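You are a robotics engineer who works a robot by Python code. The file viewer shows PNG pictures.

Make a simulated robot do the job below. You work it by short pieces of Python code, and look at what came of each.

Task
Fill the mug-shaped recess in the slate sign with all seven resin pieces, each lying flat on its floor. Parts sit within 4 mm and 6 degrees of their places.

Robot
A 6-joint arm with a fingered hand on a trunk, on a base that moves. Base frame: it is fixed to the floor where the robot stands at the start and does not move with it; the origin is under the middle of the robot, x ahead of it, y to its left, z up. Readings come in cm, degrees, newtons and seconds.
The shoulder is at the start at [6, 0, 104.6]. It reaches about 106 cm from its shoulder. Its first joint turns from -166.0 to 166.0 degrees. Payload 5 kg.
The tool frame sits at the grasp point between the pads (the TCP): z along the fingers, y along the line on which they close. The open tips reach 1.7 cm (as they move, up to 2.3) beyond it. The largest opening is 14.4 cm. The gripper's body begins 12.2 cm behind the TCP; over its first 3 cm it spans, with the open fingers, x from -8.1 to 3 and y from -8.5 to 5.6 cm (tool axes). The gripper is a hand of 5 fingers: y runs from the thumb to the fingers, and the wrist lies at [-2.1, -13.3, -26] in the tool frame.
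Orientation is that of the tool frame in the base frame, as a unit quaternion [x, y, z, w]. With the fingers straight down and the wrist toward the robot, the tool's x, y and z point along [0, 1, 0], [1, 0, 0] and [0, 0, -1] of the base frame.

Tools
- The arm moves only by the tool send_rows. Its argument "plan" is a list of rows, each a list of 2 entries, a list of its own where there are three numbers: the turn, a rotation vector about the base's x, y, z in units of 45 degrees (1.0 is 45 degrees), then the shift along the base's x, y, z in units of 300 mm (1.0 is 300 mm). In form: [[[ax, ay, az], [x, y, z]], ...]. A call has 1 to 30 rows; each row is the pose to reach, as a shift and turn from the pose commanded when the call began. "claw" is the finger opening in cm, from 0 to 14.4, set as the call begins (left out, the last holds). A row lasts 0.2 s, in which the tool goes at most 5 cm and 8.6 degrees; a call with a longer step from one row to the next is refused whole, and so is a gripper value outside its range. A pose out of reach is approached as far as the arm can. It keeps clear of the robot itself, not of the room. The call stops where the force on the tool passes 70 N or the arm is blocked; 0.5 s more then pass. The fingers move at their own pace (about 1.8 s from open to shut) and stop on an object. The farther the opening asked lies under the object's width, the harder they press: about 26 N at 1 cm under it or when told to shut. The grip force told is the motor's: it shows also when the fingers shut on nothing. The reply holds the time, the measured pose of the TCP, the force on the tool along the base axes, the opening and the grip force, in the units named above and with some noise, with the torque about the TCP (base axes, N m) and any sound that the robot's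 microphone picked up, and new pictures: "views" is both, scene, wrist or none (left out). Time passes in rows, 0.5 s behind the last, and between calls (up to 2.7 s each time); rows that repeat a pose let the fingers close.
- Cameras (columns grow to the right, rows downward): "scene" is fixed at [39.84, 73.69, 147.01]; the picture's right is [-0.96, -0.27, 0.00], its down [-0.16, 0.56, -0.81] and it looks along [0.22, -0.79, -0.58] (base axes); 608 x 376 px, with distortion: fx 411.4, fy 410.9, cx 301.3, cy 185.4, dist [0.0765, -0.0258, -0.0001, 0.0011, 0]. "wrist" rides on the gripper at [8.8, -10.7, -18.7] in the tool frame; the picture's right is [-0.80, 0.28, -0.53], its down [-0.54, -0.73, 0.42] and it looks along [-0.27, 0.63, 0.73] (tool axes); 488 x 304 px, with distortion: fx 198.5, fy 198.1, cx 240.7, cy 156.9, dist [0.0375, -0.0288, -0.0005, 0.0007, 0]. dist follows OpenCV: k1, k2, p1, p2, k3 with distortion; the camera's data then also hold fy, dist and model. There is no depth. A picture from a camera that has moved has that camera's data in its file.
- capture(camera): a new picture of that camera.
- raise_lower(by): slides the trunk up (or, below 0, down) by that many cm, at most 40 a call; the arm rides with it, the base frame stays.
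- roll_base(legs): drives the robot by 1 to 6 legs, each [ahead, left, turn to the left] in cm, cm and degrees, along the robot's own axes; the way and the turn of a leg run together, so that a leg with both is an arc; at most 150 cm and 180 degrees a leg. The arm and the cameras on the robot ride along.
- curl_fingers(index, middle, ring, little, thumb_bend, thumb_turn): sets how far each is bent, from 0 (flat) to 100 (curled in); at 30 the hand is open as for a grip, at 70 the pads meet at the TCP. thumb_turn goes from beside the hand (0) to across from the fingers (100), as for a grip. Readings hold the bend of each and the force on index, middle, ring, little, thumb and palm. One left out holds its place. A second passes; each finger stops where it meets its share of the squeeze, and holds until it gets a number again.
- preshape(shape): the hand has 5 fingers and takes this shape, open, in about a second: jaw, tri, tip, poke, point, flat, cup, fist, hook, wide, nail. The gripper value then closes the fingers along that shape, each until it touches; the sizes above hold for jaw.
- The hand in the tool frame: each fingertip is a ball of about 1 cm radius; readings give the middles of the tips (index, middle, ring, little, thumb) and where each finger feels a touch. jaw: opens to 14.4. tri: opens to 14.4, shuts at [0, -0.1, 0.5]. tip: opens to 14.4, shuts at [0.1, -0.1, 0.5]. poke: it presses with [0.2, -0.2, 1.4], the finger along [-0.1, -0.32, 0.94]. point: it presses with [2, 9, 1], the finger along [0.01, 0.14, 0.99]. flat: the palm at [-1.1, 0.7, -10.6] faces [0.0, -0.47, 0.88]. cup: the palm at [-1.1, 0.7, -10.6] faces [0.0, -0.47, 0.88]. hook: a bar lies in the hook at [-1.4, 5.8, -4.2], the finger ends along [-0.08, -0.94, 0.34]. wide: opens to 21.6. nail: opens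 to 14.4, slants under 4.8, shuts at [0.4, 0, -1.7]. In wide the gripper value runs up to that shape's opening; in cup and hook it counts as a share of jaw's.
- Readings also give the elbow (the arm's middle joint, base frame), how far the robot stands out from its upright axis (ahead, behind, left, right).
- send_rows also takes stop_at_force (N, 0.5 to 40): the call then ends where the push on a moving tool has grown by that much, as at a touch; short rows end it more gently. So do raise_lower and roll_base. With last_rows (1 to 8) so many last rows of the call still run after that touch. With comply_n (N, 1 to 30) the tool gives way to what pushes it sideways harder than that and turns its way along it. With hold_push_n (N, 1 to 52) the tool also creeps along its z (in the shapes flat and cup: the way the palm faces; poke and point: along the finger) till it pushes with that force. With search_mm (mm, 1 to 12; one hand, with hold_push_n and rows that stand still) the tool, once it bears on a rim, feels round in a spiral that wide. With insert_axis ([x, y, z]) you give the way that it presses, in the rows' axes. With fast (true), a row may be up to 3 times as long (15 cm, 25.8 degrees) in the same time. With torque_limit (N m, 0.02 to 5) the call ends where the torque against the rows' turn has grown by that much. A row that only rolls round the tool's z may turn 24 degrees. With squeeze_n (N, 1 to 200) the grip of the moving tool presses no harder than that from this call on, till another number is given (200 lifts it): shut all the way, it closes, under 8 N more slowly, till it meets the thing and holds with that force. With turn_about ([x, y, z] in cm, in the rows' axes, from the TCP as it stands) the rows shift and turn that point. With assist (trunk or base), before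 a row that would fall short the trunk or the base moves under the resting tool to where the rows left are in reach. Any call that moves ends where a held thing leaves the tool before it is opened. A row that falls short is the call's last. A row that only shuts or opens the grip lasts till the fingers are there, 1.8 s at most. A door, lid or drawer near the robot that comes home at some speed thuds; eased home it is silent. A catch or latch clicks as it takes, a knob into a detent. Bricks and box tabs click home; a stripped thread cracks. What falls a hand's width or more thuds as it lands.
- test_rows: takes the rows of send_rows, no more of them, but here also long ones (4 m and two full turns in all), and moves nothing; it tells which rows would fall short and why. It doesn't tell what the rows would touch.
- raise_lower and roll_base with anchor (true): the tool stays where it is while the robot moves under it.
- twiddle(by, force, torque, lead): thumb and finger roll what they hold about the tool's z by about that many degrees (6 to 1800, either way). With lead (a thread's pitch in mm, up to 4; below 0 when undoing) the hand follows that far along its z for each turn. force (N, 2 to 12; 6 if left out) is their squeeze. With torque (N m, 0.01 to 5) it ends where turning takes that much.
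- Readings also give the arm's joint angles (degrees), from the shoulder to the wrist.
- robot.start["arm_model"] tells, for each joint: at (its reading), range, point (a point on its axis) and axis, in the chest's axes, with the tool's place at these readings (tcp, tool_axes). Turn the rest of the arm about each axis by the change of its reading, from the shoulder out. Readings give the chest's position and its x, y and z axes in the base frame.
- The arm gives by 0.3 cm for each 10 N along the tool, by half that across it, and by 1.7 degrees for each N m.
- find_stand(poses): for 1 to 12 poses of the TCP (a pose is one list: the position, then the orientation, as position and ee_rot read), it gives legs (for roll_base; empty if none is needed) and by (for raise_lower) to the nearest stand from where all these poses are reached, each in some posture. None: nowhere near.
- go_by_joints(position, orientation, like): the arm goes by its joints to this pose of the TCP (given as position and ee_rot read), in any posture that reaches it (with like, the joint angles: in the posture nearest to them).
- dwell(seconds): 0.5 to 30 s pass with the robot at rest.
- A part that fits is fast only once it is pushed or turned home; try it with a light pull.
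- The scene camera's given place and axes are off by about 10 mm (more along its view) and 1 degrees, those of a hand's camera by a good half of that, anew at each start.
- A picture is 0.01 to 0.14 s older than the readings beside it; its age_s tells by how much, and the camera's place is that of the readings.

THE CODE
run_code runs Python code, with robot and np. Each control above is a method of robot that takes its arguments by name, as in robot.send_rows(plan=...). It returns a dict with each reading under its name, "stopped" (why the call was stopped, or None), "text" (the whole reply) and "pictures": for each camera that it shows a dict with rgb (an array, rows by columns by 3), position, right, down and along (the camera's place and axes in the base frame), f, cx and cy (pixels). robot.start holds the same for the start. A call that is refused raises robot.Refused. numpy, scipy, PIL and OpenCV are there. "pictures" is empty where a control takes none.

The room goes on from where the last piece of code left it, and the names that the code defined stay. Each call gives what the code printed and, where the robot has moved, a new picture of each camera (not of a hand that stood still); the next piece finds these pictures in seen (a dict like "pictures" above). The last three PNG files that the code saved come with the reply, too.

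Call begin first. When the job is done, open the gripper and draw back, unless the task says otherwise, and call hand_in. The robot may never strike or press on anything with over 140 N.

Request:
begin()

```text
The code runs in /workdir/runs/start0.
clock: 0.0
position: [45.41, -24.9, 117.32]
ee_rot: [0.707, 0.708, 0.0, 0.0]
ft_force: [-0.5, -0.1, 1.0]
moment: [-0.01, -0.03, 0.02]
opening: 14.39
gripper_force: 0.0
shape: jaw
bend: [30.0, 30.0, 30.0, 30.0, 30.0, 97.0]
finger forces: [0.0, 0.1, 0.0, 0.0, 0.1, 0.1]
fingertips: [[0.88, 8.13, 0.48], [-1.61, 8.16, 0.6], [-3.91, 8.31, 0.01], [-6.12, 8.04, -2.62], [-0.01, -8.3, 0.3]]
joint angles: [46.1, -12.1, 0.0, 102.9, 7.3, 76.2, -74.3]
elbow: [3.48, 2.41, 140.11]
trunk travel left (down, up): [-45.5, 13.5]
robot x, y, heading: [0.14, -0.24, -0.0]
stands out: [56.2, 31.9, 31.9, 33.8]
chest position: [0.04, -0.05, 104.71]
chest axes: [[1.0, 0.0, -0.0003], [0.0, 1.0, 0.0001], [0.0003, -0.0001, 1.0]]
at 0 s; pictures: scene, wrist
```

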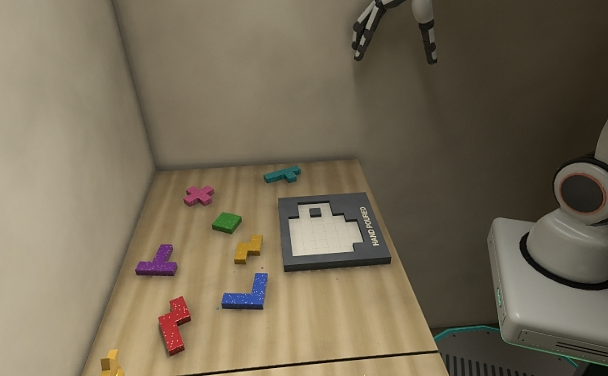

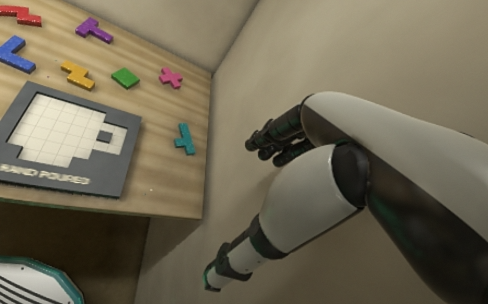

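```python
import cv2, json
from PIL import Image
print(robot.start.keys())
for k,v in robot.start.items():
    if k not in ('pictures','text'): print(k, v)
for c,p in robot.start['pictures'].items():
    print(c, {k:v for k,v in p.items() if k!='rgb'})
s=robot.start['pictures']['scene']['rgb']
Image.fromarray(s[140:376,60:460]).resize((1600,944),Image.BICUBIC).save('s.png')
w=robot.start['pictures']['wrist']['rgb']
Image.fromarray(w[0:230,0:260]).resize((1300,1150),Image.BICUBIC).save('w.png')
```

```text
dict_keys(['stopped', 'text', 'clock', 'position', 'ee_rot', 'ft_force', 'moment', 'opening', 'gripper_force', 'shape', 'bend', 'finger forces', 'fingertips', 'joint angles', 'elbow', 'trunk travel left (down, up)', 'robot x, y, heading', 'stands out', 'chest position', 'chest axes', 'pictures', 'arm_model'])
stopped None
clock 0.0
position [45.41, -24.9, 117.32]
ee_rot [0.707, 0.708, 0.0, 0.0]
ft_force [-0.5, -0.1, 1.0]
moment [-0.01, -0.03, 0.02]
opening 14.39
gripper_force 0.0
shape jaw
bend [30.0, 30.0, 30.0, 30.0, 30.0, 97.0]
finger forces [0.0, 0.1, 0.0, 0.0, 0.1, 0.1]
fingertips [[0.88, 8.13, 0.48], [-1.61, 8.16, 0.6], [-3.91, 8.31, 0.01], [-6.12, 8.04, -2.62], [-0.01, -8.3, 0.3]]
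joint angles [46.1, -12.1, 0.0, 102.9, 7.3, 76.2, -74.3]
elbow [3.48, 2.41, 140.11]
trunk travel left (down, up) [-45.5, 13.5]
robot x, y, heading [0.14, -0.24, -0.0]
stands out [56.2, 31.9, 31.9, 33.8]
chest position [0.04, -0.05, 104.71]
chest axes [[1.0, 0.0, -0.0003], [0.0, 1.0, 0.0001], [0.0003, -0.0001, 1.0]]
arm_model {'at': [46.09, -12.06, 0.0, 102.93, 7.28, 76.16, -74.29], 'range': [[-164.0, 164.0], [-84.0, 118.0], [0.0, 0.0], [2.0, 147.0], [-164.0, 164.0], [-164.0, 164.0], [-172.0, 172.0]], 'point': [[5.98, 0.01, -17.14], [5.97, 0.01, 0.03], [4.43, 1.61, 10.4], [3.49, 2.58, 35.44], [12.63, -6.91, 39.15], [31.98, -27.01, 38.74], [36.2, -27.01, 33.15]], 'axis': [[0.0003, -0.0001, -1.0], [0.7204, 0.6936, 0.0001], [0.0, 0.0, 0.0], [0.7204, 0.6936, 0.0001], [0.6935, -0.7203, -0.0149], [0.9668, 0.2343, 0.1024], [0.602, -0.0003, -0.7985]], 'slides': [False, False, False, False, False, False, False], 'tcp': [45.32, -24.89, 12.72], 'tool_axes': [[0.0002, 1.0, -0.0002], [1.0, -0.0002, 0.0002], [0.0002, -0.0002, -1.0]]}
scene {'position': array([ 39.84,  73.69, 147.01]), 'right': array([-0.9635, -0.2678,  0.    ]), 'down': array([-0.1552,  0.5583, -0.815 ]), 'along': array([ 0.2182, -0.7852, -0.5795]), 'f': 411.4, 'cx': 301.3, 'cy': 185.4, 'fy': 410.9, 'dist': array([ 0.0765, -0.0258, -0.0001,  0.0011,  0.    ]), 'model': 'radial', 'age_s': 0.058}
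wrist {'position': array([ 34.66, -16.15, 136.04]), 'right': array([ 0.2834, -0.7971,  0.5332]), 'down': array([-0.7267, -0.5413, -0.4229]), 'along': array([ 0.6257, -0.2677, -0.7327]), 'f': 198.5, 'cx': 240.7, 'cy': 156.9, 'fy': 198.1, 'dist': array([ 0.0375, -0.0288, -0.0005,  0.0007,  0.    ]), 'model': 'radial', 'age_s': 0.047}
at 0 s; pictures: s.png, w.png
```

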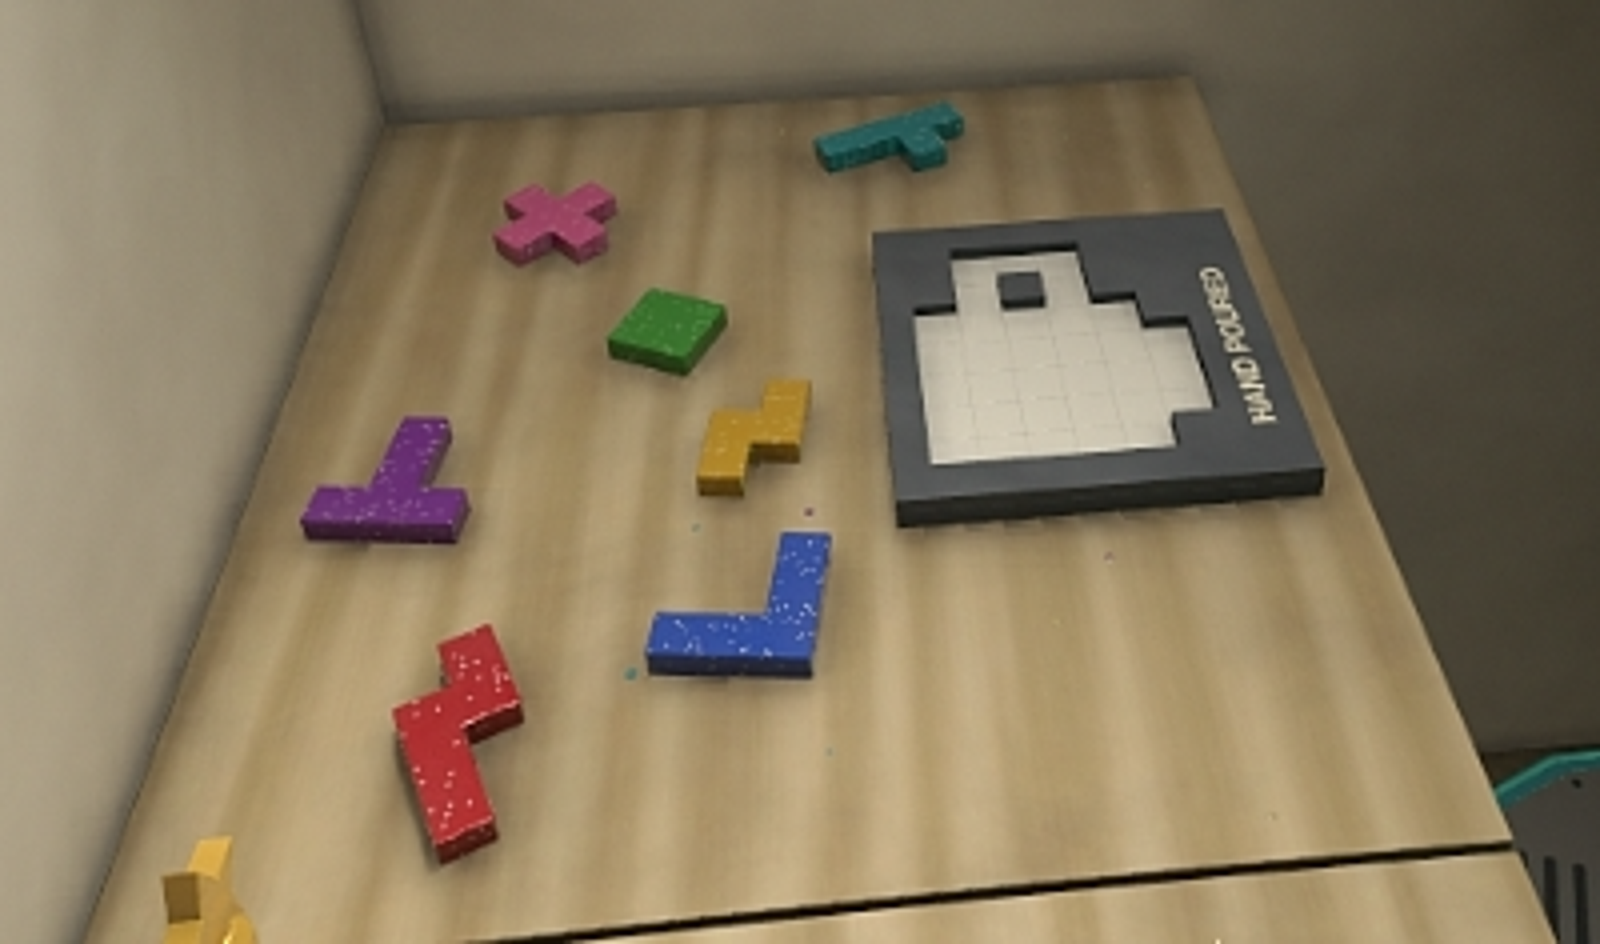

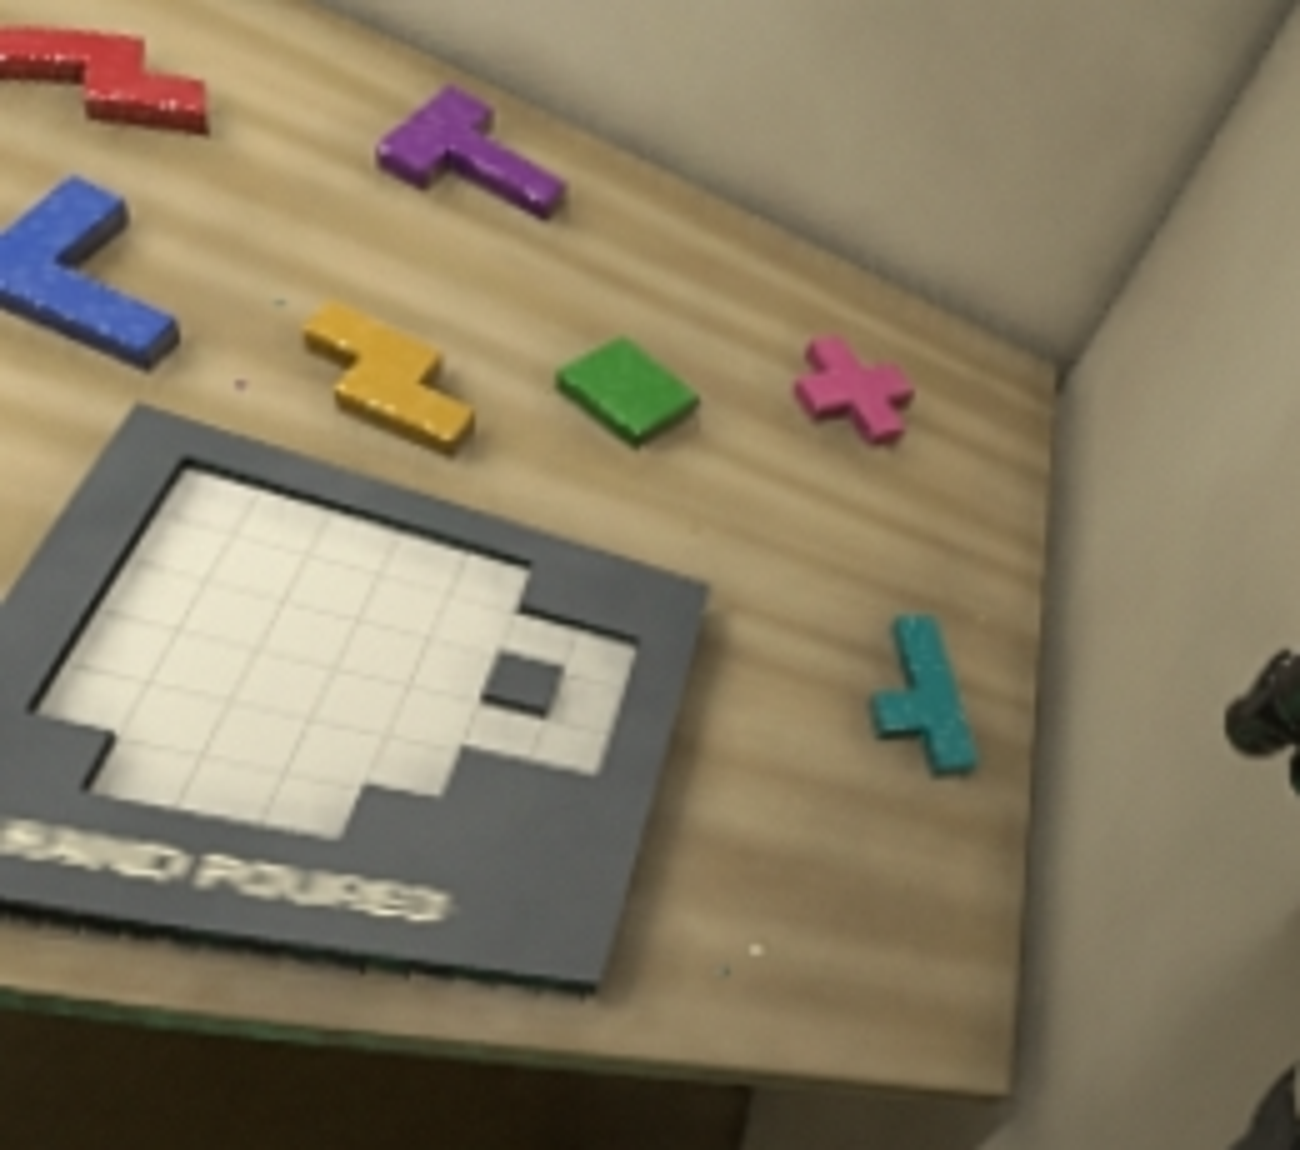

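```python
from scipy.spatial.transform import Rotation as Rot
def Kmat(p): return np.array([[p['f'],0,p['cx']],[0,p['fy'],p['cy']],[0,0,1.]])
def Rcam(p): return np.array([p['right'],p['down'],p['along']],float).T
def ray(p,uv):
    uv=np.array(uv,float).reshape(-1,1,2)
    n=cv2.undistortPoints(uv,Kmat(p),np.array(p['dist'],float)).reshape(-1,2)
    d=np.c_[n,np.ones(len(n))]@Rcam(p).T
    return d/np.linalg.norm(d,axis=1)[:,None]
def onz(p,uv,z):
    d=ray(p,uv); o=np.array(p['position'],float)
    return o+d*((z-o[2])/d[:,2])[:,None]
def proj(p,X):
    X=np.array(X,float).reshape(-1,3)
    c=(X-np.array(p['position']))@Rcam(p)
    x=c[:,0]/c[:,2]; y=c[:,1]/c[:,2]; k1,k2,p1,p2,k3=p['dist']
    r2=x*x+y*y; f=1+k1*r2+k2*r2*r2+k3*r2**3
    xd=x*f+2*p1*x*y+p2*(r2+2*x*x); yd=y*f+p1*(r2+2*y*y)+2*p2*x*y
    return np.c_[p['f']*xd+p['cx'],p['fy']*yd+p['cy']]
def tri(obs):
    A=np.zeros((3,3));b=np.zeros(3)
    for p,uv in obs:
        d=ray(p,uv)[0];M=np.eye(3)-np.outer(d,d);A+=M;b+=M@np.array(p['position'])
    X=np.linalg.solve(A,b)
    return X,[np.round(proj(p,X)[0]-np.array(uv),1) for p,uv in obs]
S0=robot.start['pictures']['scene'];W0=robot.start['pictures']['wrist']
def s_(u,v): return ((u+.5)/4-.5+60,(v+.5)/4-.5+140)
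def w_(u,v): return ((u+.5)/5-.5,(v+.5)/5-.5)
for n,a,b in [('slate FL',(897,501),(138,404)),('slate FR',(873,233),(708,585)),('slate NR',(1223,210),(600,985)),('table far corner',(386,124),(1058,375)),('table near corner',(1190,77),(1008,1090)),('green',(668,322),(628,385)),('pink',(557,215),(855,385)),('teal',(890,128),(935,690))]:
    print(n,tri([(S0,s_(*a)),(W0,w_(*b))]))
```

```text
slate FL (array([59.65869777, 18.43289526, 86.40552811]), [array([-4. , -2.5]), array([-3.7,  2.9])])
slate FR (array([68.01011846, -3.11385928, 86.04311327]), [array([-3.1, -2.6]), array([-2.7,  2.7])])
slate NR (array([ 47.50511415, -11.35924198,  85.62784216]), [array([-3.1, -1.4]), array([-3. ,  3.3])])
table far corner (array([106.30490058,  -9.98603855,  83.17823014]), [array([-2.2, -2.9]), array([-1.7,  1.9])])
table near corner (array([ 52.65406486, -30.97053483,  83.10921928]), [array([-2.8, -1.6]), array([-2.2,  3.1])])
green (array([77.06087314,  7.40770109, 85.49161209]), [array([-3.3, -3.1]), array([-2.6,  2.6])])
pink (array([88.26958176, -0.73910164, 85.39444287]), [array([-3. , -3.5]), array([-2.3,  2.6])])
teal (array([ 70.99502118, -15.90725724,  85.21480962]), [array([-2.8, -2.6]), array([-2.4,  2.6])])
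at 0 s; pictures: none, as the robot has not moved
```

```python
def ortho(p,z,x0,x1,y0,y1,ppc=12,grid=5,ang=0):
    # up = +x, left = +y
    H=int((x1-x0)*ppc);W=int((y1-y0)*ppc)
    r,c=np.mgrid[0:H,0:W]
    X=np.c_[(x1-(r.ravel()+.5)/ppc),(y1-(c.ravel()+.5)/ppc),np.full(H*W,z)]
    uv=proj(p,X).astype(np.float32)
    cc=(X-np.array(p['position']))@Rcam(p)
    bad=(cc[:,2]<1)|(np.hypot(cc[:,0],cc[:,1])>1.65*cc[:,2])
    uv[bad]=-10
    im=cv2.remap(p['rgb'],uv[:,0].reshape(H,W),uv[:,1].reshape(H,W),cv2.INTER_CUBIC)
    if grid:
        ov=im.copy()
        for x in np.arange(np.ceil(x0/grid)*grid,x1,grid):
            rr=int((x1-x)*ppc);cv2.line(ov,(0,rr),(W,rr),(255,255,255),1)
        for y in np.arange(np.ceil(y0/grid)*grid,y1,grid):
            rr=int((y1-y)*ppc);cv2.line(ov,(rr,0),(rr,H),(255,255,255),1)
        im=cv2.addWeighted(im,.7,ov,.3,0)
        for x in np.arange(np.ceil(x0/grid)*grid,x1,grid):
            rr=int((x1-x)*ppc);cv2.putText(im,'%g'%x,(2,rr),0,.45,(255,255,0),1)
        for y in np.arange(np.ceil(y0/grid)*grid,y1,grid):
            rr=int((y1-y)*ppc);cv2.putText(im,'%g'%y,(rr,12),0,.45,(255,255,0),1)
    return im
Image.fromarray(ortho(S0,84.5,20,115,-40,70,11,10)).save('s.png')
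Image.fromarray(ortho(W0,84.5,20,115,-40,70,11,10)).save('w.png')
```

```text
at 0 s; pictures: s.png, w.png
```

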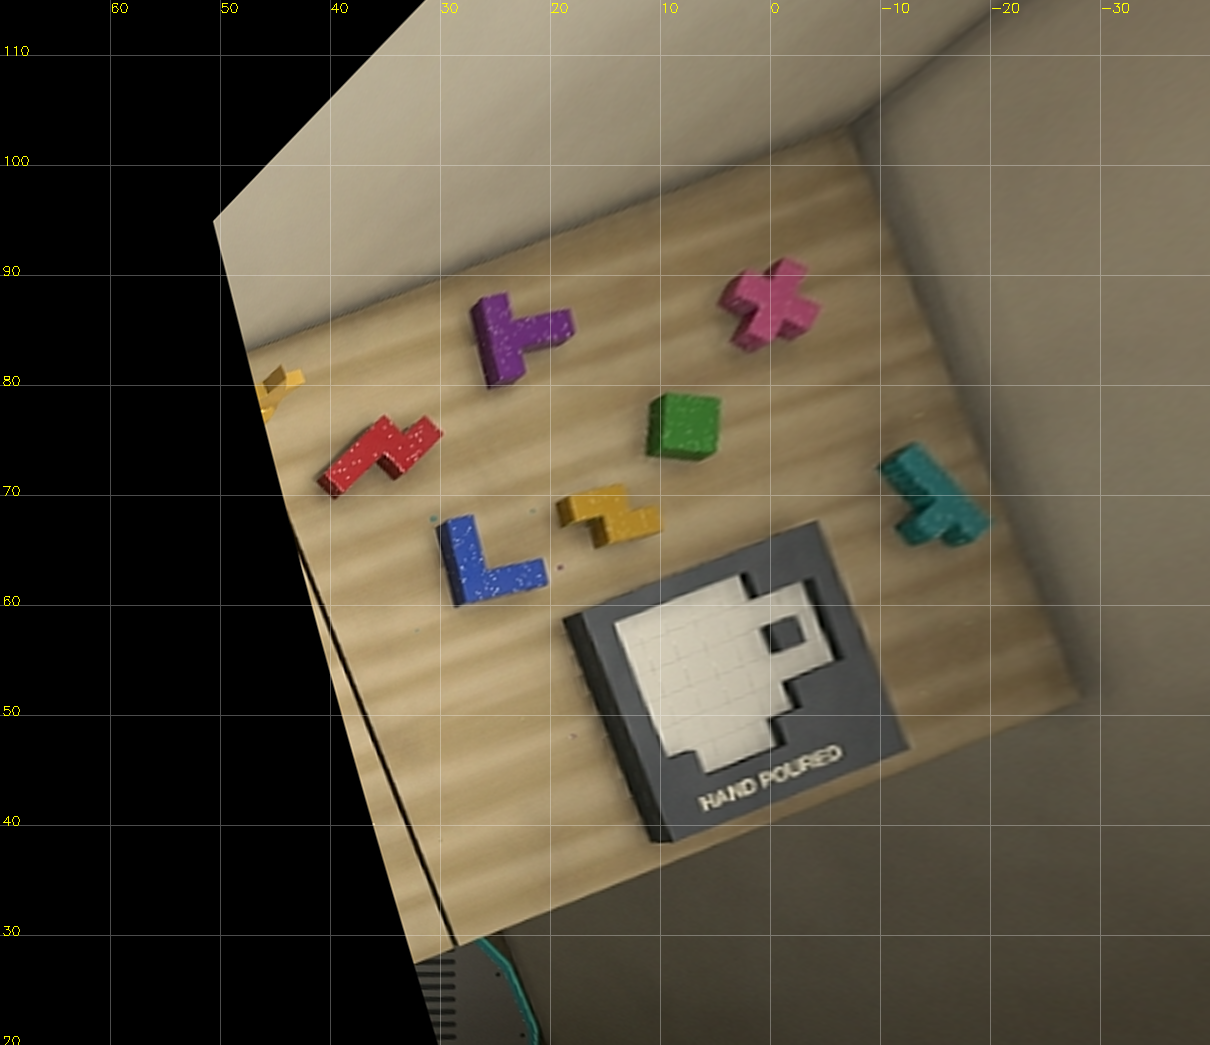

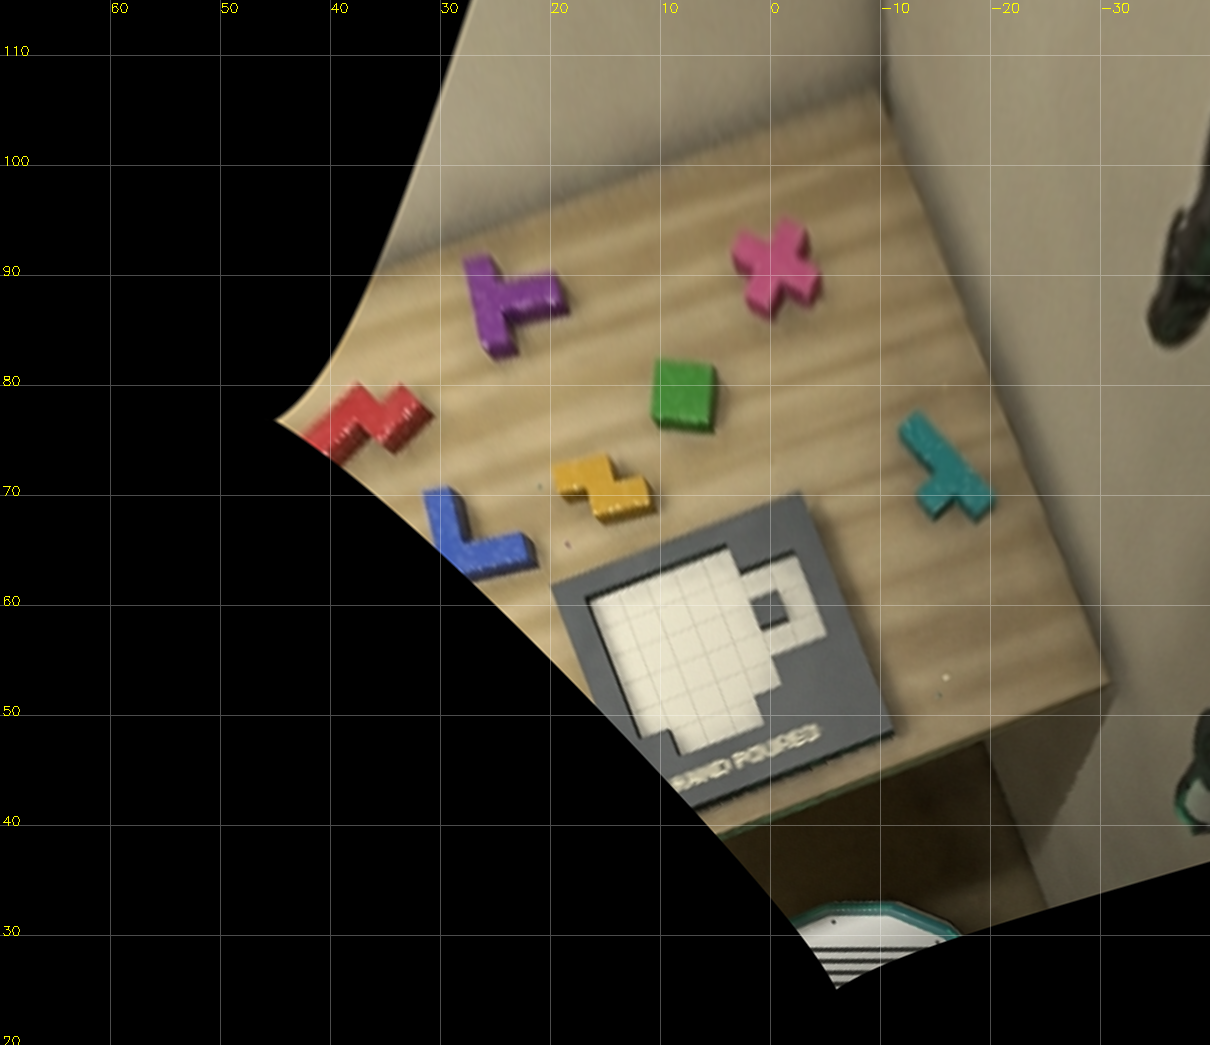

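```python
# board coords: u to the right (as read), v up
board=set((c,r) for c in range(5) for r in range(1,6))|{(1,0),(2,0),(3,0)}|{(5,4),(6,4),(6,3),(6,2),(5,2)}
PC={'N':[(0,0),(1,0),(2,0),(2,-1),(3,-1)],'S':[(0,0),(1,0),(1,-1),(2,-1)],'Y':[(0,0),(1,0),(2,0),(3,0),(2,-1)],
'T':[(0,0),(-1,0),(1,0),(0,-1),(0,-2)],'V':[(0,0),(1,0),(2,0),(0,1),(0,2)],'X':[(0,0),(1,0),(-1,0),(0,1),(0,-1)],'O':[(0,0),(1,0),(0,1),(1,1)]}
def placements(n,flip):
    out={}
    for f in ([0,1] if flip else [0]):
        c=[(x,-y if f else y) for x,y in PC[n]]
        for k in range(4):
            for b in board:
                s=frozenset((x-c[0][0]+b[0],y-c[0][1]+b[1]) for x,y in c)
                if s<=board and s not in out: out[s]=(f,k)
            c=[(-y,x) for x,y in c]
    return out
def solve(flip):
    P={n:placements(n,flip) for n in PC};sols=[]
    def rec(free,left,cur):
        if not free: sols.append(dict(cur));return
        c=max(free)
        for n in left:
            for s,fk in P[n].items():
                if c in s and s<=free: rec(free-s,left-{n},cur+[(n,(s,fk))])
    rec(frozenset(board),frozenset(PC),[])
    return sols
for fl in (0,1):
    sols=solve(fl);print('flip',fl,len(sols))
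    for so in sols:
        g=[['.']*7 for _ in range(6)]
        for n,(s,fk) in so.items():
            for x,y in s:g[5-y][x]=n
        print('\n'.join(' '.join(r) for r in g),{n:v[1] for n,v in so.items()});print()
```

```text
flip 0 1
S S T T T . .
Y S S T V V V
Y Y N T X . V
Y N N X X X V
Y N O O X . .
. N O O . . . {'V': (0, 2), 'X': (0, 0), 'T': (0, 0), 'O': (0, 0), 'S': (0, 0), 'N': (0, 1), 'Y': (0, 1)}

flip 1 1
S S T T T . .
Y S S T V V V
Y Y N T X . V
Y N N X X X V
Y N O O X . .
. N O O . . . {'V': (0, 2), 'X': (0, 0), 'T': (0, 0), 'O': (0, 0), 'S': (0, 0), 'N': (0, 1), 'Y': (0, 1)}
at 0 s; pictures: none, as the robot has not moved
```

```python
SOL=sols[0]
last=robot.start
LOG=[]
def pose(r=None):
    r=r or last
    return np.array(r['position'],float),Rot.from_quat(r['ee_rot'])
def Rdown(yaw,tilt=0,roll=0):
    # yaw: direction of tool y in base (deg). tilt>0: fingers swing toward -y tool (flange more vertical)
    R0=Rot.from_matrix(np.array([[0,1,0],[1,0,0],[0,0,-1.]]).T)
    return Rot.from_euler('z',yaw,degrees=True)*R0*Rot.from_euler('x',tilt,degrees=True)*Rot.from_euler('y',roll,degrees=True)
def rows_to(p,R,step=3.5,astep=6.5,p0=None,R0=None):
    if p0 is None: p0,R0=pose()
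    dp=np.array(p,float)-p0; rv=(R*R0.inv()).as_rotvec(degrees=True)
    n=int(max(1,np.ceil(np.linalg.norm(dp)/step),np.ceil(np.linalg.norm(rv)/astep)))
    return [[list(map(float,rv*(i/n)/45)),list(map(float,dp*(i/n)/30))] for i in range(1,n+1)]
def brief(r):
    p,R=pose(r);M=R.as_matrix()
    print('t',r['clock'],'p',p,'yaw %.1f'%np.degrees(np.arctan2(M[1,1],M[0,1])),'z',np.round(M[:,2],3),'F',r['ft_force'],'open',r['opening'],'gf',r['gripper_force'],'stop',r['stopped'])
def send(plan,quiet=False,**kw):
    global last
    r=robot.send_rows(plan=plan,**kw);last=r
    if not quiet or r['stopped']: brief(r)
    return r
def move(p,R,step=3.5,astep=6.5,hold=1,**kw):
    pl=rows_to(p,R,step,astep)
    while len(pl)+hold>30:
        r=send(pl[:25],quiet=True,**{k:v for k,v in kw.items() if k!='views'})
        if r['stopped']: return r
        pl=rows_to(p,R,step,astep)
    return send(pl+[pl[-1]]*hold,**kw)
print(np.round(Rdown(0,37).apply([0,.602,.7985]),2))
r=move([45,0,117],Rdown(0))
print(robot.test_rows(plan=rows_to([42,3,108],Rdown(0,37)))['text'])
print(r['text'])
```

```text
[ 0.  0. -1.]
t 2.2 p [ 4.4950e+01 -1.0000e-02  1.1691e+02] yaw 0.1 z [ 0.001 -0.001 -1.   ] F [-0.2, 0.1, 1.1] open 14.39 gf 0.0 stop None
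every row is in reach
fingertips at the last pose, as now bent (base frame): [[48.2, 3.9, 102.8], [48.2, 1.4, 102.6], [48.6, -0.9, 103.1], [49.9, -3.1, 105.3], [35.2, 3.0, 112.8]]
clock: 2.2
position: [44.95, -0.01, 116.91]
ee_rot: [0.707, 0.708, 0.0, 0.001]
ft_force: [-0.2, 0.1, 1.1]
moment: [0.0, 0.0, 0.01]
opening: 14.39
gripper_force: 0.0
shape: jaw
bend: [30.0, 30.0, 30.0, 30.0, 30.0, 97.0]
finger forces: [0.0, 0.0, 0.1, 0.1, 0.0, 0.0]
fingertips: [[0.88, 8.13, 0.48], [-1.61, 8.16, 0.6], [-3.91, 8.31, 0.01], [-6.12, 8.04, -2.62], [-0.01, -8.3, 0.3]]
joint angles: [4.6, -31.3, 0.0, 118.2, -14.8, 66.0, -23.5]
elbow: [-8.98, 1.11, 137.05]
joints allow a turn about the tool's z of: [130.0, -100.0]
trunk travel left (down, up): [-45.5, 13.5]
robot x, y, heading: [0.14, -0.24, -0.0]
stands out: [55.7, 31.9, 31.9, 31.9]
chest position: [0.01, -0.0, 104.71]
chest axes: [[1.0, 0.0, 0.0], [0.0, 1.0, -0.0004], [0.0, 0.0004, 1.0]]
at 2 s; pictures: scene, wrist
```

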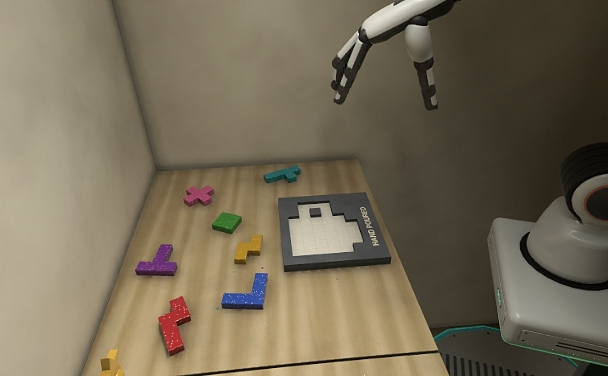

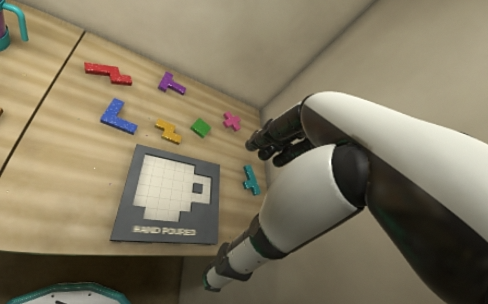

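```python
np.set_printoptions(suppress=True,precision=3,linewidth=160)
DATA=[]
def grab(tag=''):
    r=robot.capture(camera='wrist')
    return r
r=robot.preshape(shape='nail');last=r
print(r['text'])
r=move([55,3,100],Rdown(20),claw=3.5,hold=4,views='both')
print(r['text'])
DATA.append(r)
c=robot.capture(camera='wrist');print(c['text'],c.keys())
Image.fromarray(r['pictures']['wrist']['rgb']).resize((1464,912),Image.BICUBIC).save('w.png')
Image.fromarray(r['pictures']['scene']['rgb'][40:300,200:500]).resize((1200,1040),Image.BICUBIC).save('s.png')
```

```text
clock: 3.1
position: [44.94, -0.02, 116.93]
ee_rot: [0.707, 0.707, 0.0, 0.0]
ft_force: [0.0, -0.7, -0.3]
moment: [-0.02, -0.02, 0.03]
opening: 13.61
gripper_force: 0.0
shape: nail
bend: [31.0, 92.0, 94.0, 93.0, 31.0, 97.0]
finger forces: [0.0, 0.1, 0.0, 0.0, 0.0, 0.1]
fingertips: [[0.08, 8.12, 0.41], [-1.22, -0.43, -6.56], [-3.58, -1.05, -7.57], [-5.25, -1.31, -8.03], [-0.01, -8.3, 0.3]]
joint angles: [4.7, -31.3, 0.0, 118.2, -14.7, 66.0, -23.5]
elbow: [-8.98, 1.11, 137.05]
trunk travel left (down, up): [-45.5, 13.5]
robot x, y, heading: [0.14, -0.24, -0.0]
stands out: [54.3, 31.9, 31.9, 31.9]
chest position: [0.01, -0.0, 104.71]
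chest axes: [[1.0, 0.0, 0.0], [0.0, 1.0, -0.0004], [0.0, 0.0004, 1.0]]
t 5.8 p [55.03  3.01 99.84] yaw 20.0 z [-0.004 -0.002 -1.   ] F [0.0, -0.5, 0.2] open 3.54 gf 0.1 stop None
clock: 5.8
position: [55.03, 3.01, 99.84]
ee_rot: [0.574, 0.819, -0.002, -0.001]
ft_force: [0.0, -0.5, 0.2]
mean force: [0.4, -0.06, -0.15]
moment: [0.02, 0.03, 0.04]
opening: 3.54
gripper_force: 0.1
shape: nail
bend: [71.0, 93.0, 95.0, 96.0, 48.0, 100.0]
finger forces: [0.0, 0.0, 0.0, 0.1, 0.0, 0.0]
fingertips: [[0.36, 2.64, -1.58], [-1.3, -0.54, -6.69], [-3.49, -1.03, -7.74], [-5.12, -1.23, -8.78], [0.27, -2.74, -1.78]]
joint angles: [5.4, -8.6, 0.0, 124.0, 17.5, 39.0, -54.3]
elbow: [4.66, 0.16, 140.26]
joints allow a turn about the tool's z of: [0.0, -100.0]
trunk travel left (down, up): [-45.5, 13.5]
robot x, y, heading: [0.14, -0.24, -0.0]
stands out: [63.1, 31.9, 31.9, 31.9]
chest position: [0.07, -0.0, 104.71]
chest axes: [[1.0, 0.0, -0.0005], [0.0, 1.0, -0.0004], [0.0005, 0.0004, 1.0]]
taken dict_keys(['stopped', 'text', 'taken', 'pictures'])
at 6 s; pictures: scene, wrist, w.png, s.png
```

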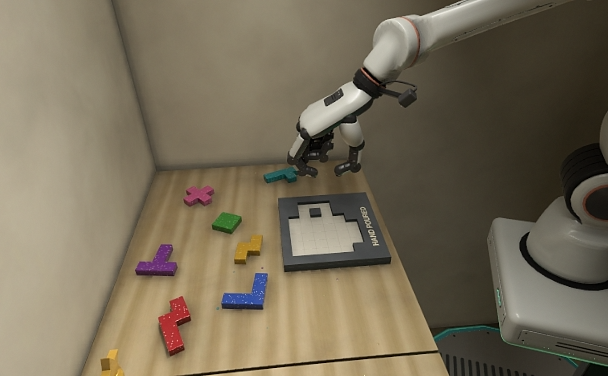

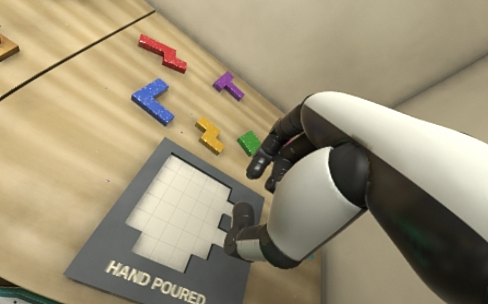

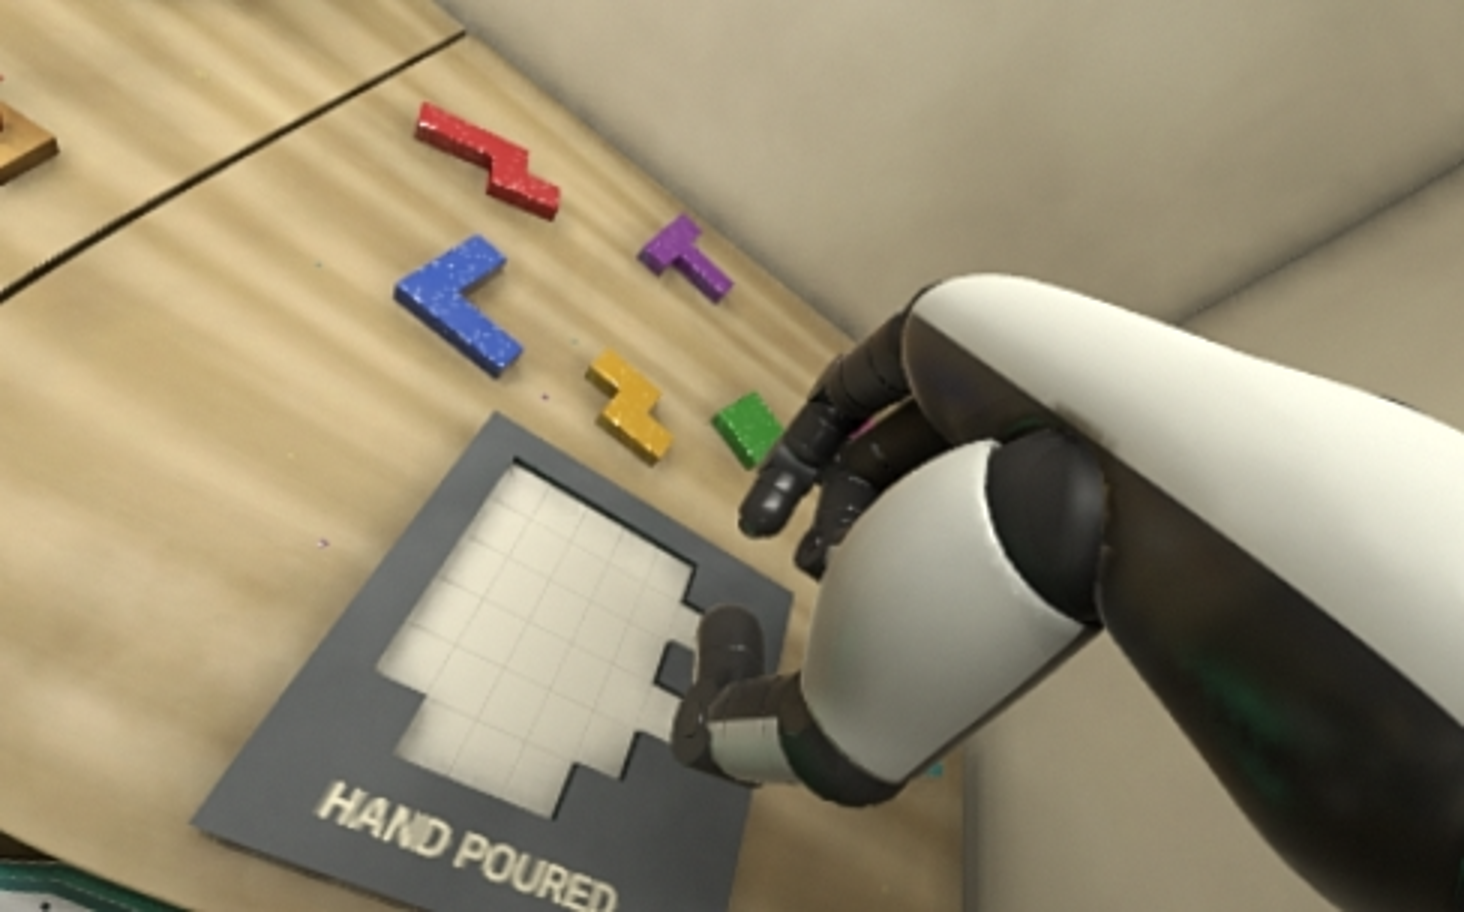

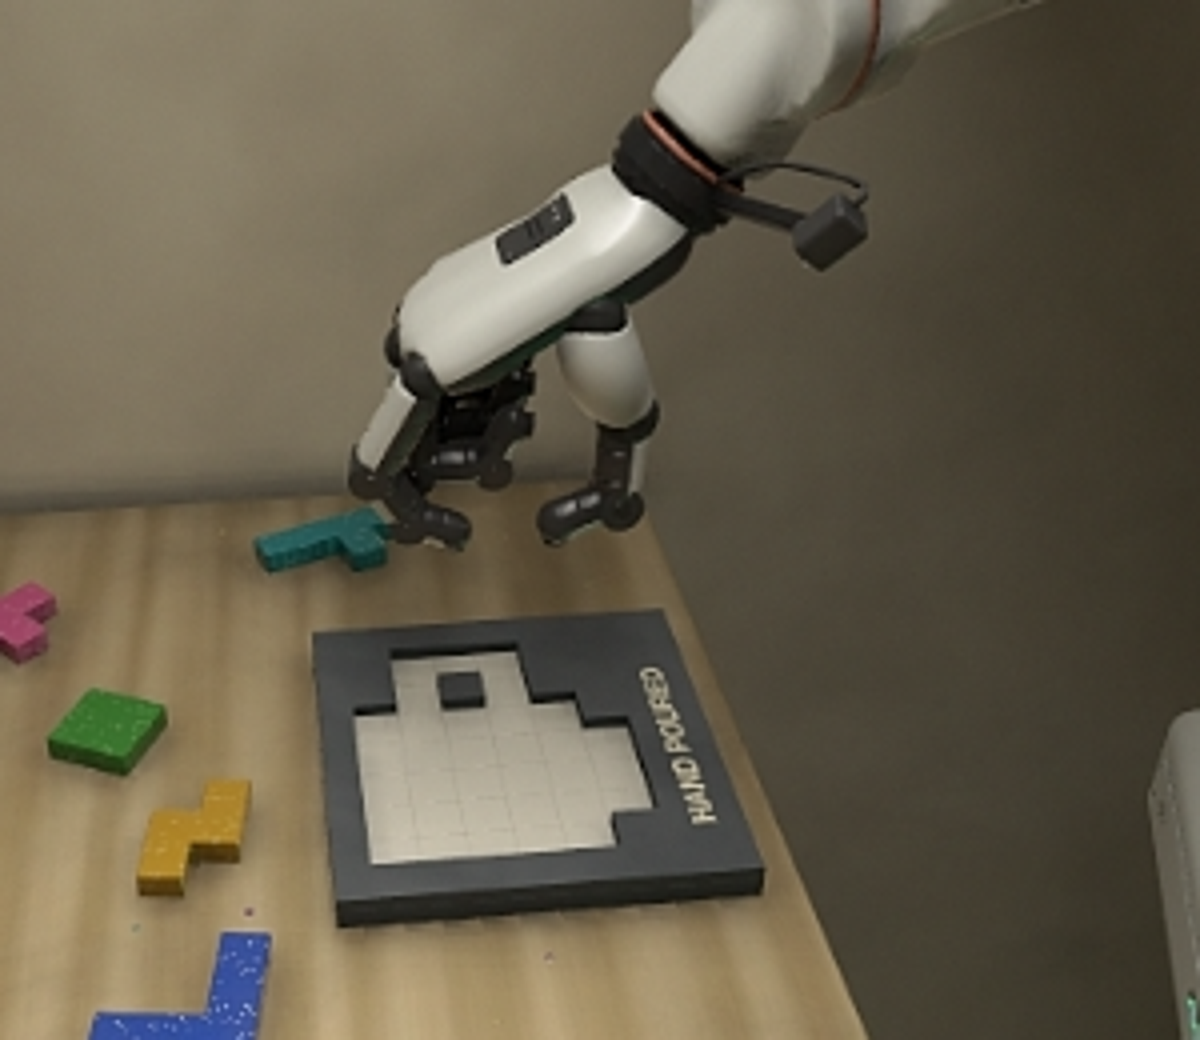

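```python
r=robot.preshape(shape='tip');last=r
r=move([55,3,100],Rdown(20),claw=3.5,hold=6,views='both')
print(r['text'])
DATA.append(r)
Image.fromarray(r['pictures']['wrist']['rgb']).resize((1464,912),Image.BICUBIC).save('w.png')
Image.fromarray(r['pictures']['scene']['rgb'][40:300,200:500]).resize((1200,1040),Image.BICUBIC).save('s.png')
# nominal mount
ts=[];Rs=[]
for d in [robot.start]+DATA:
    p,R=pose(d);w=d['pictures']['wrist']
    ts.append(R.inv().apply(w['position']-p));Rs.append((R.inv()*Rot.from_matrix(Rcam(w))).as_matrix())
print(np.array(ts));print(np.array(Rs))
tc=np.mean(ts,0);Rc=Rot.from_matrix(np.array(Rs)).mean()
def viewpose(target,dist,yaw,tilt,roll=0,uv=(180,140)):
    R=Rdown(yaw,tilt,roll)
    d=np.array([(uv[0]-240.7)/198.5,(uv[1]-156.9)/198.1,1]);d/=np.linalg.norm(d)
    cam=np.array(target)-dist*(R*Rc).apply(d)
    return cam-R.apply(tc),R
B0=[55,6,85]
for a in [(33,20,37,0),(33,20,20,0),(33,60,25,0),(33,100,25,0),(33,-20,30,0),(33,-60,30,0)]:
    p,R=viewpose(B0,*a);print(a,p,robot.test_rows(plan=rows_to(p,R,10,20))['text'].split('\n')[0])
```

```text
t 9.4 p [ 54.93   3.01 100.36] yaw 20.0 z [ 0.003  0.    -1.   ] F [-0.2, 0.5, -1.2] open 3.43 gf 0.0 stop None
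clock: 9.4
position: [54.93, 3.01, 100.36]
ee_rot: [0.574, 0.819, 0.001, 0.001]
ft_force: [-0.2, 0.5, -1.2]
mean force: [0.03, -0.08, 0.09]
moment: [-0.01, -0.03, 0.01]
opening: 3.43
gripper_force: 0.0
shape: tip
bend: [60.0, 93.0, 95.0, 96.0, 61.0, 100.0]
finger forces: [0.1, 0.0, 0.0, 0.0, 0.1, 0.1]
fingertips: [[0.1, 2.68, 0.51], [-1.18, -0.47, -6.67], [-3.52, -0.93, -7.9], [-5.17, -1.22, -8.83], [-0.02, -2.74, 0.37]]
joint angles: [5.6, -8.9, 0.0, 124.2, 18.1, 38.8, -54.8]
elbow: [4.37, 0.22, 140.39]
joints allow a turn about the tool's z of: [0.0, -100.0]
trunk travel left (down, up): [-45.5, 13.5]
robot x, y, heading: [0.14, -0.24, -0.0]
stands out: [61.7, 31.9, 31.9, 31.9]
chest position: [0.07, -0.0, 104.7]
chest axes: [[1.0, 0.0, -0.0006], [0.0, 1.0, -0.0004], [0.0006, 0.0004, 1.0]]
[[  8.765 -10.738 -18.72 ]
 [  8.863 -10.937 -19.008]
 [  8.794 -10.806 -18.714]]
[[[-0.797 -0.54  -0.269]
  [ 0.282 -0.728  0.625]
  [-0.533  0.423  0.733]]

 [[-0.797 -0.542 -0.268]
  [ 0.283 -0.726  0.626]
  [-0.534  0.423  0.732]]

 [[-0.796 -0.543 -0.269]
  [ 0.282 -0.725  0.629]
  [-0.536  0.424  0.729]]]
(33, 20, 37, 0) [56.778 -3.433 96.433] every row is in reach
(33, 20, 20, 0) [53.701 -4.553 95.479] every row is in reach
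(33, 60, 25, 0) [61.254 -2.112 95.86 ] every row is in reach
(33, 100, 25, 0) [65.005  3.805 95.86 ] every row is in reach
(33, -20, 30, 0) [49.    -1.896 96.158] every row is in reach
(33, -60, 30, 0) [45.329  3.808 96.158] every row is in reach
at 9 s; pictures: scene, wrist, w.png, s.png
```

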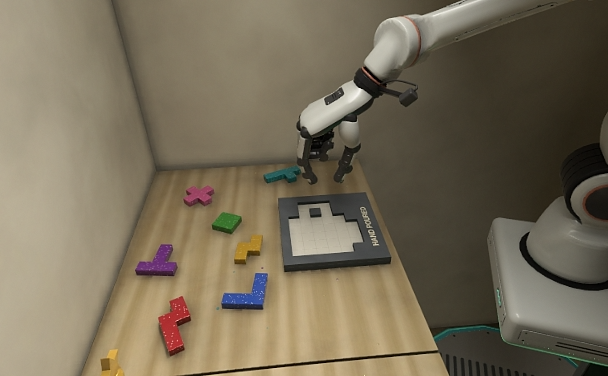

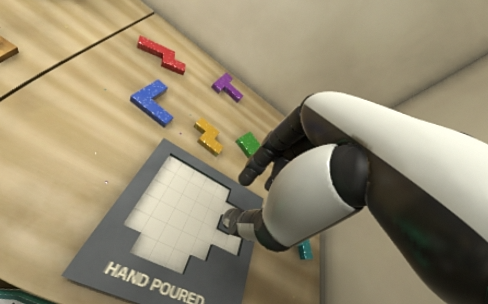

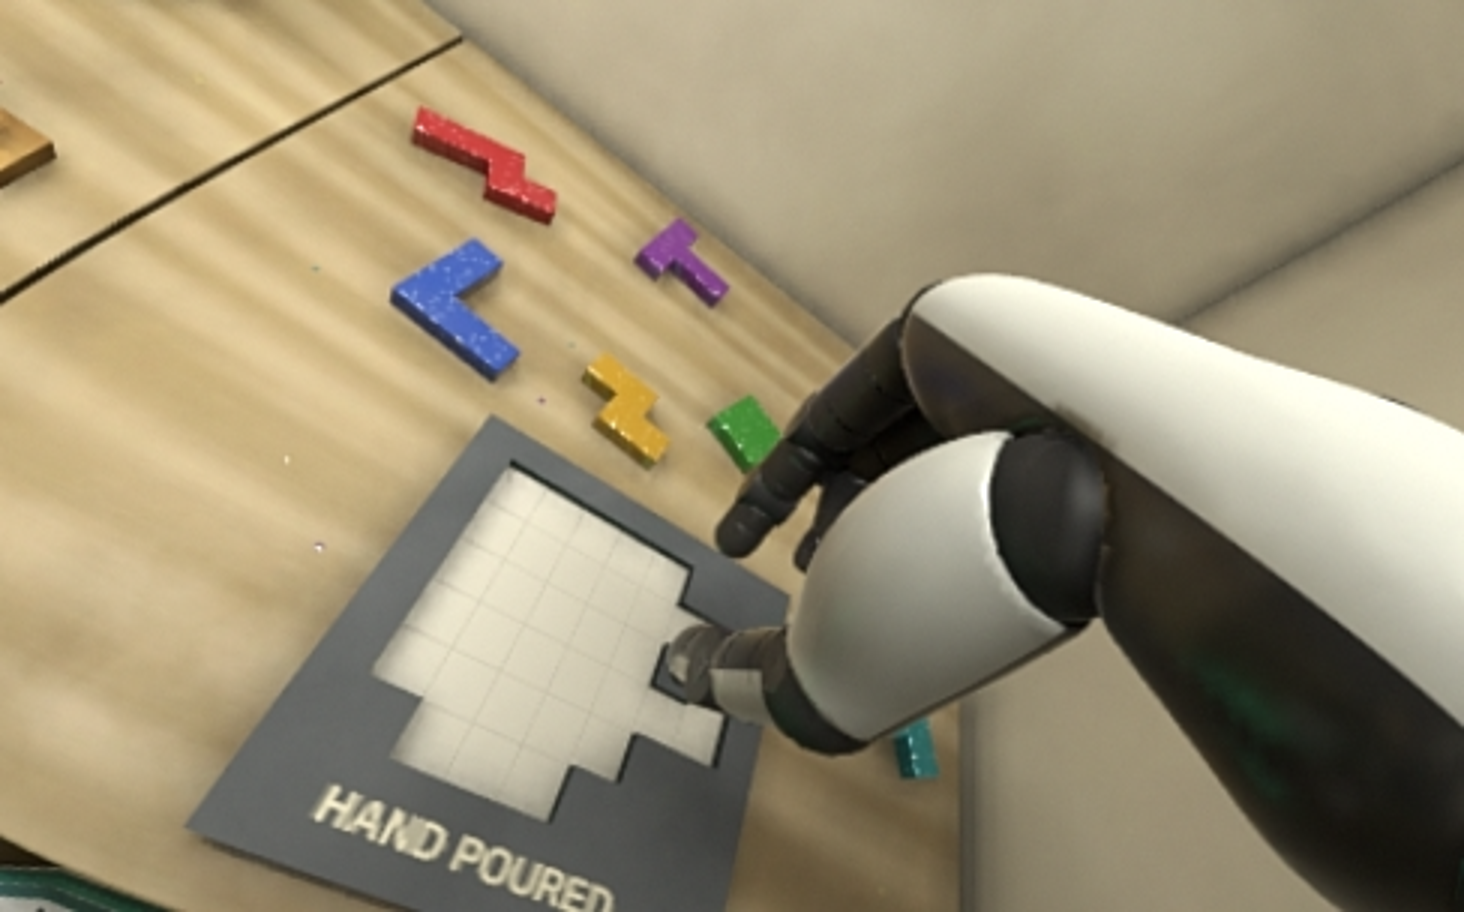

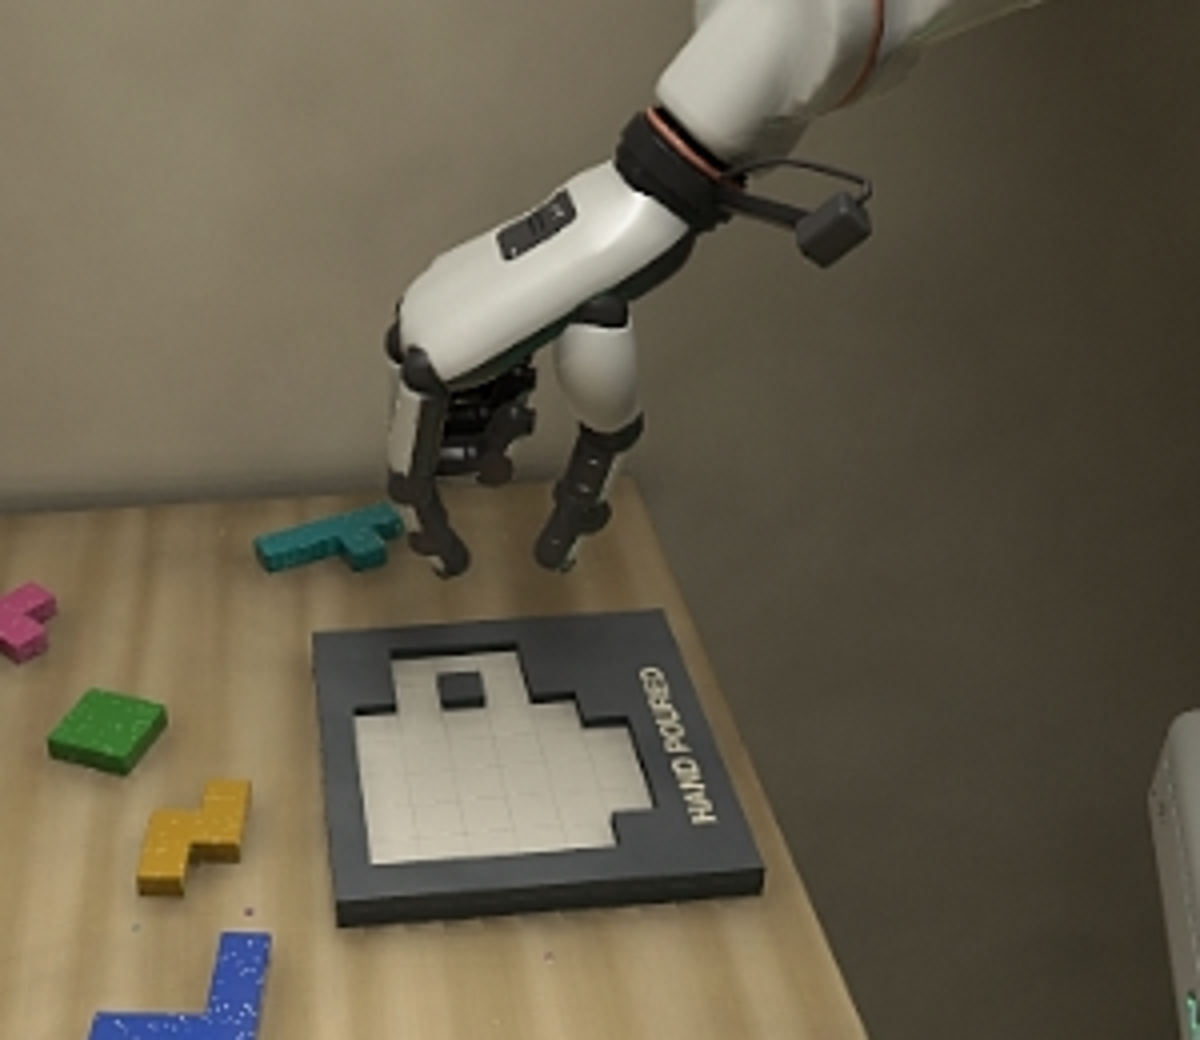

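```python
for i in range(6):
    r=robot.dwell(seconds=0.5);c=robot.capture(camera='wrist')['pictures']['wrist']
    p,R=pose(r);print(r['position'],r['ee_rot'],r['joint angles'],c['position'],c['along'],R.inv().apply(c['position']-p))
last=r
print([d['pictures']['wrist']['position'] for d in DATA])
```

```text
[54.9, 3.02, 100.38] [0.574, 0.819, 0.001, 0.001] [5.5, -9.0, 0.0, 124.2, 18.1, 38.9, -54.8] [ 41.69   7.59 119.06] [ 0.685 -0.038 -0.728] [  8.794 -10.806 -18.714]
[54.9, 3.02, 100.37] [0.574, 0.819, 0.001, 0.001] [5.5, -9.0, 0.0, 124.2, 18.1, 38.9, -54.8] [ 41.69   7.59 119.06] [ 0.685 -0.038 -0.728] [  8.794 -10.806 -18.724]
[54.9, 3.02, 100.37] [0.574, 0.819, 0.001, 0.001] [5.5, -9.0, 0.0, 124.2, 18.1, 38.9, -54.8] [ 41.7    7.59 119.06] [ 0.685 -0.038 -0.728] [  8.79  -10.796 -18.724]
[54.9, 3.02, 100.37] [0.574, 0.819, 0.001, 0.001] [5.5, -9.0, 0.0, 124.2, 18.1, 38.9, -54.8] [ 41.69   7.59 119.06] [ 0.685 -0.038 -0.728] [  8.794 -10.806 -18.724]
[54.9, 3.02, 100.38] [0.574, 0.819, 0.001, 0.001] [5.5, -9.0, 0.0, 124.2, 18.1, 38.9, -54.8] [ 41.69   7.59 119.06] [ 0.685 -0.038 -0.728] [  8.794 -10.806 -18.714]
[54.9, 3.02, 100.37] [0.574, 0.819, 0.001, 0.001] [5.5, -9.0, 0.0, 124.2, 18.1, 38.9, -54.8] [ 41.69   7.59 119.06] [ 0.685 -0.038 -0.728] [  8.794 -10.806 -18.724]
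[array([ 41.8 ,   7.65, 118.89]), array([ 41.72,   7.58, 119.04])]
at 12 s; pictures: scene, wrist
```

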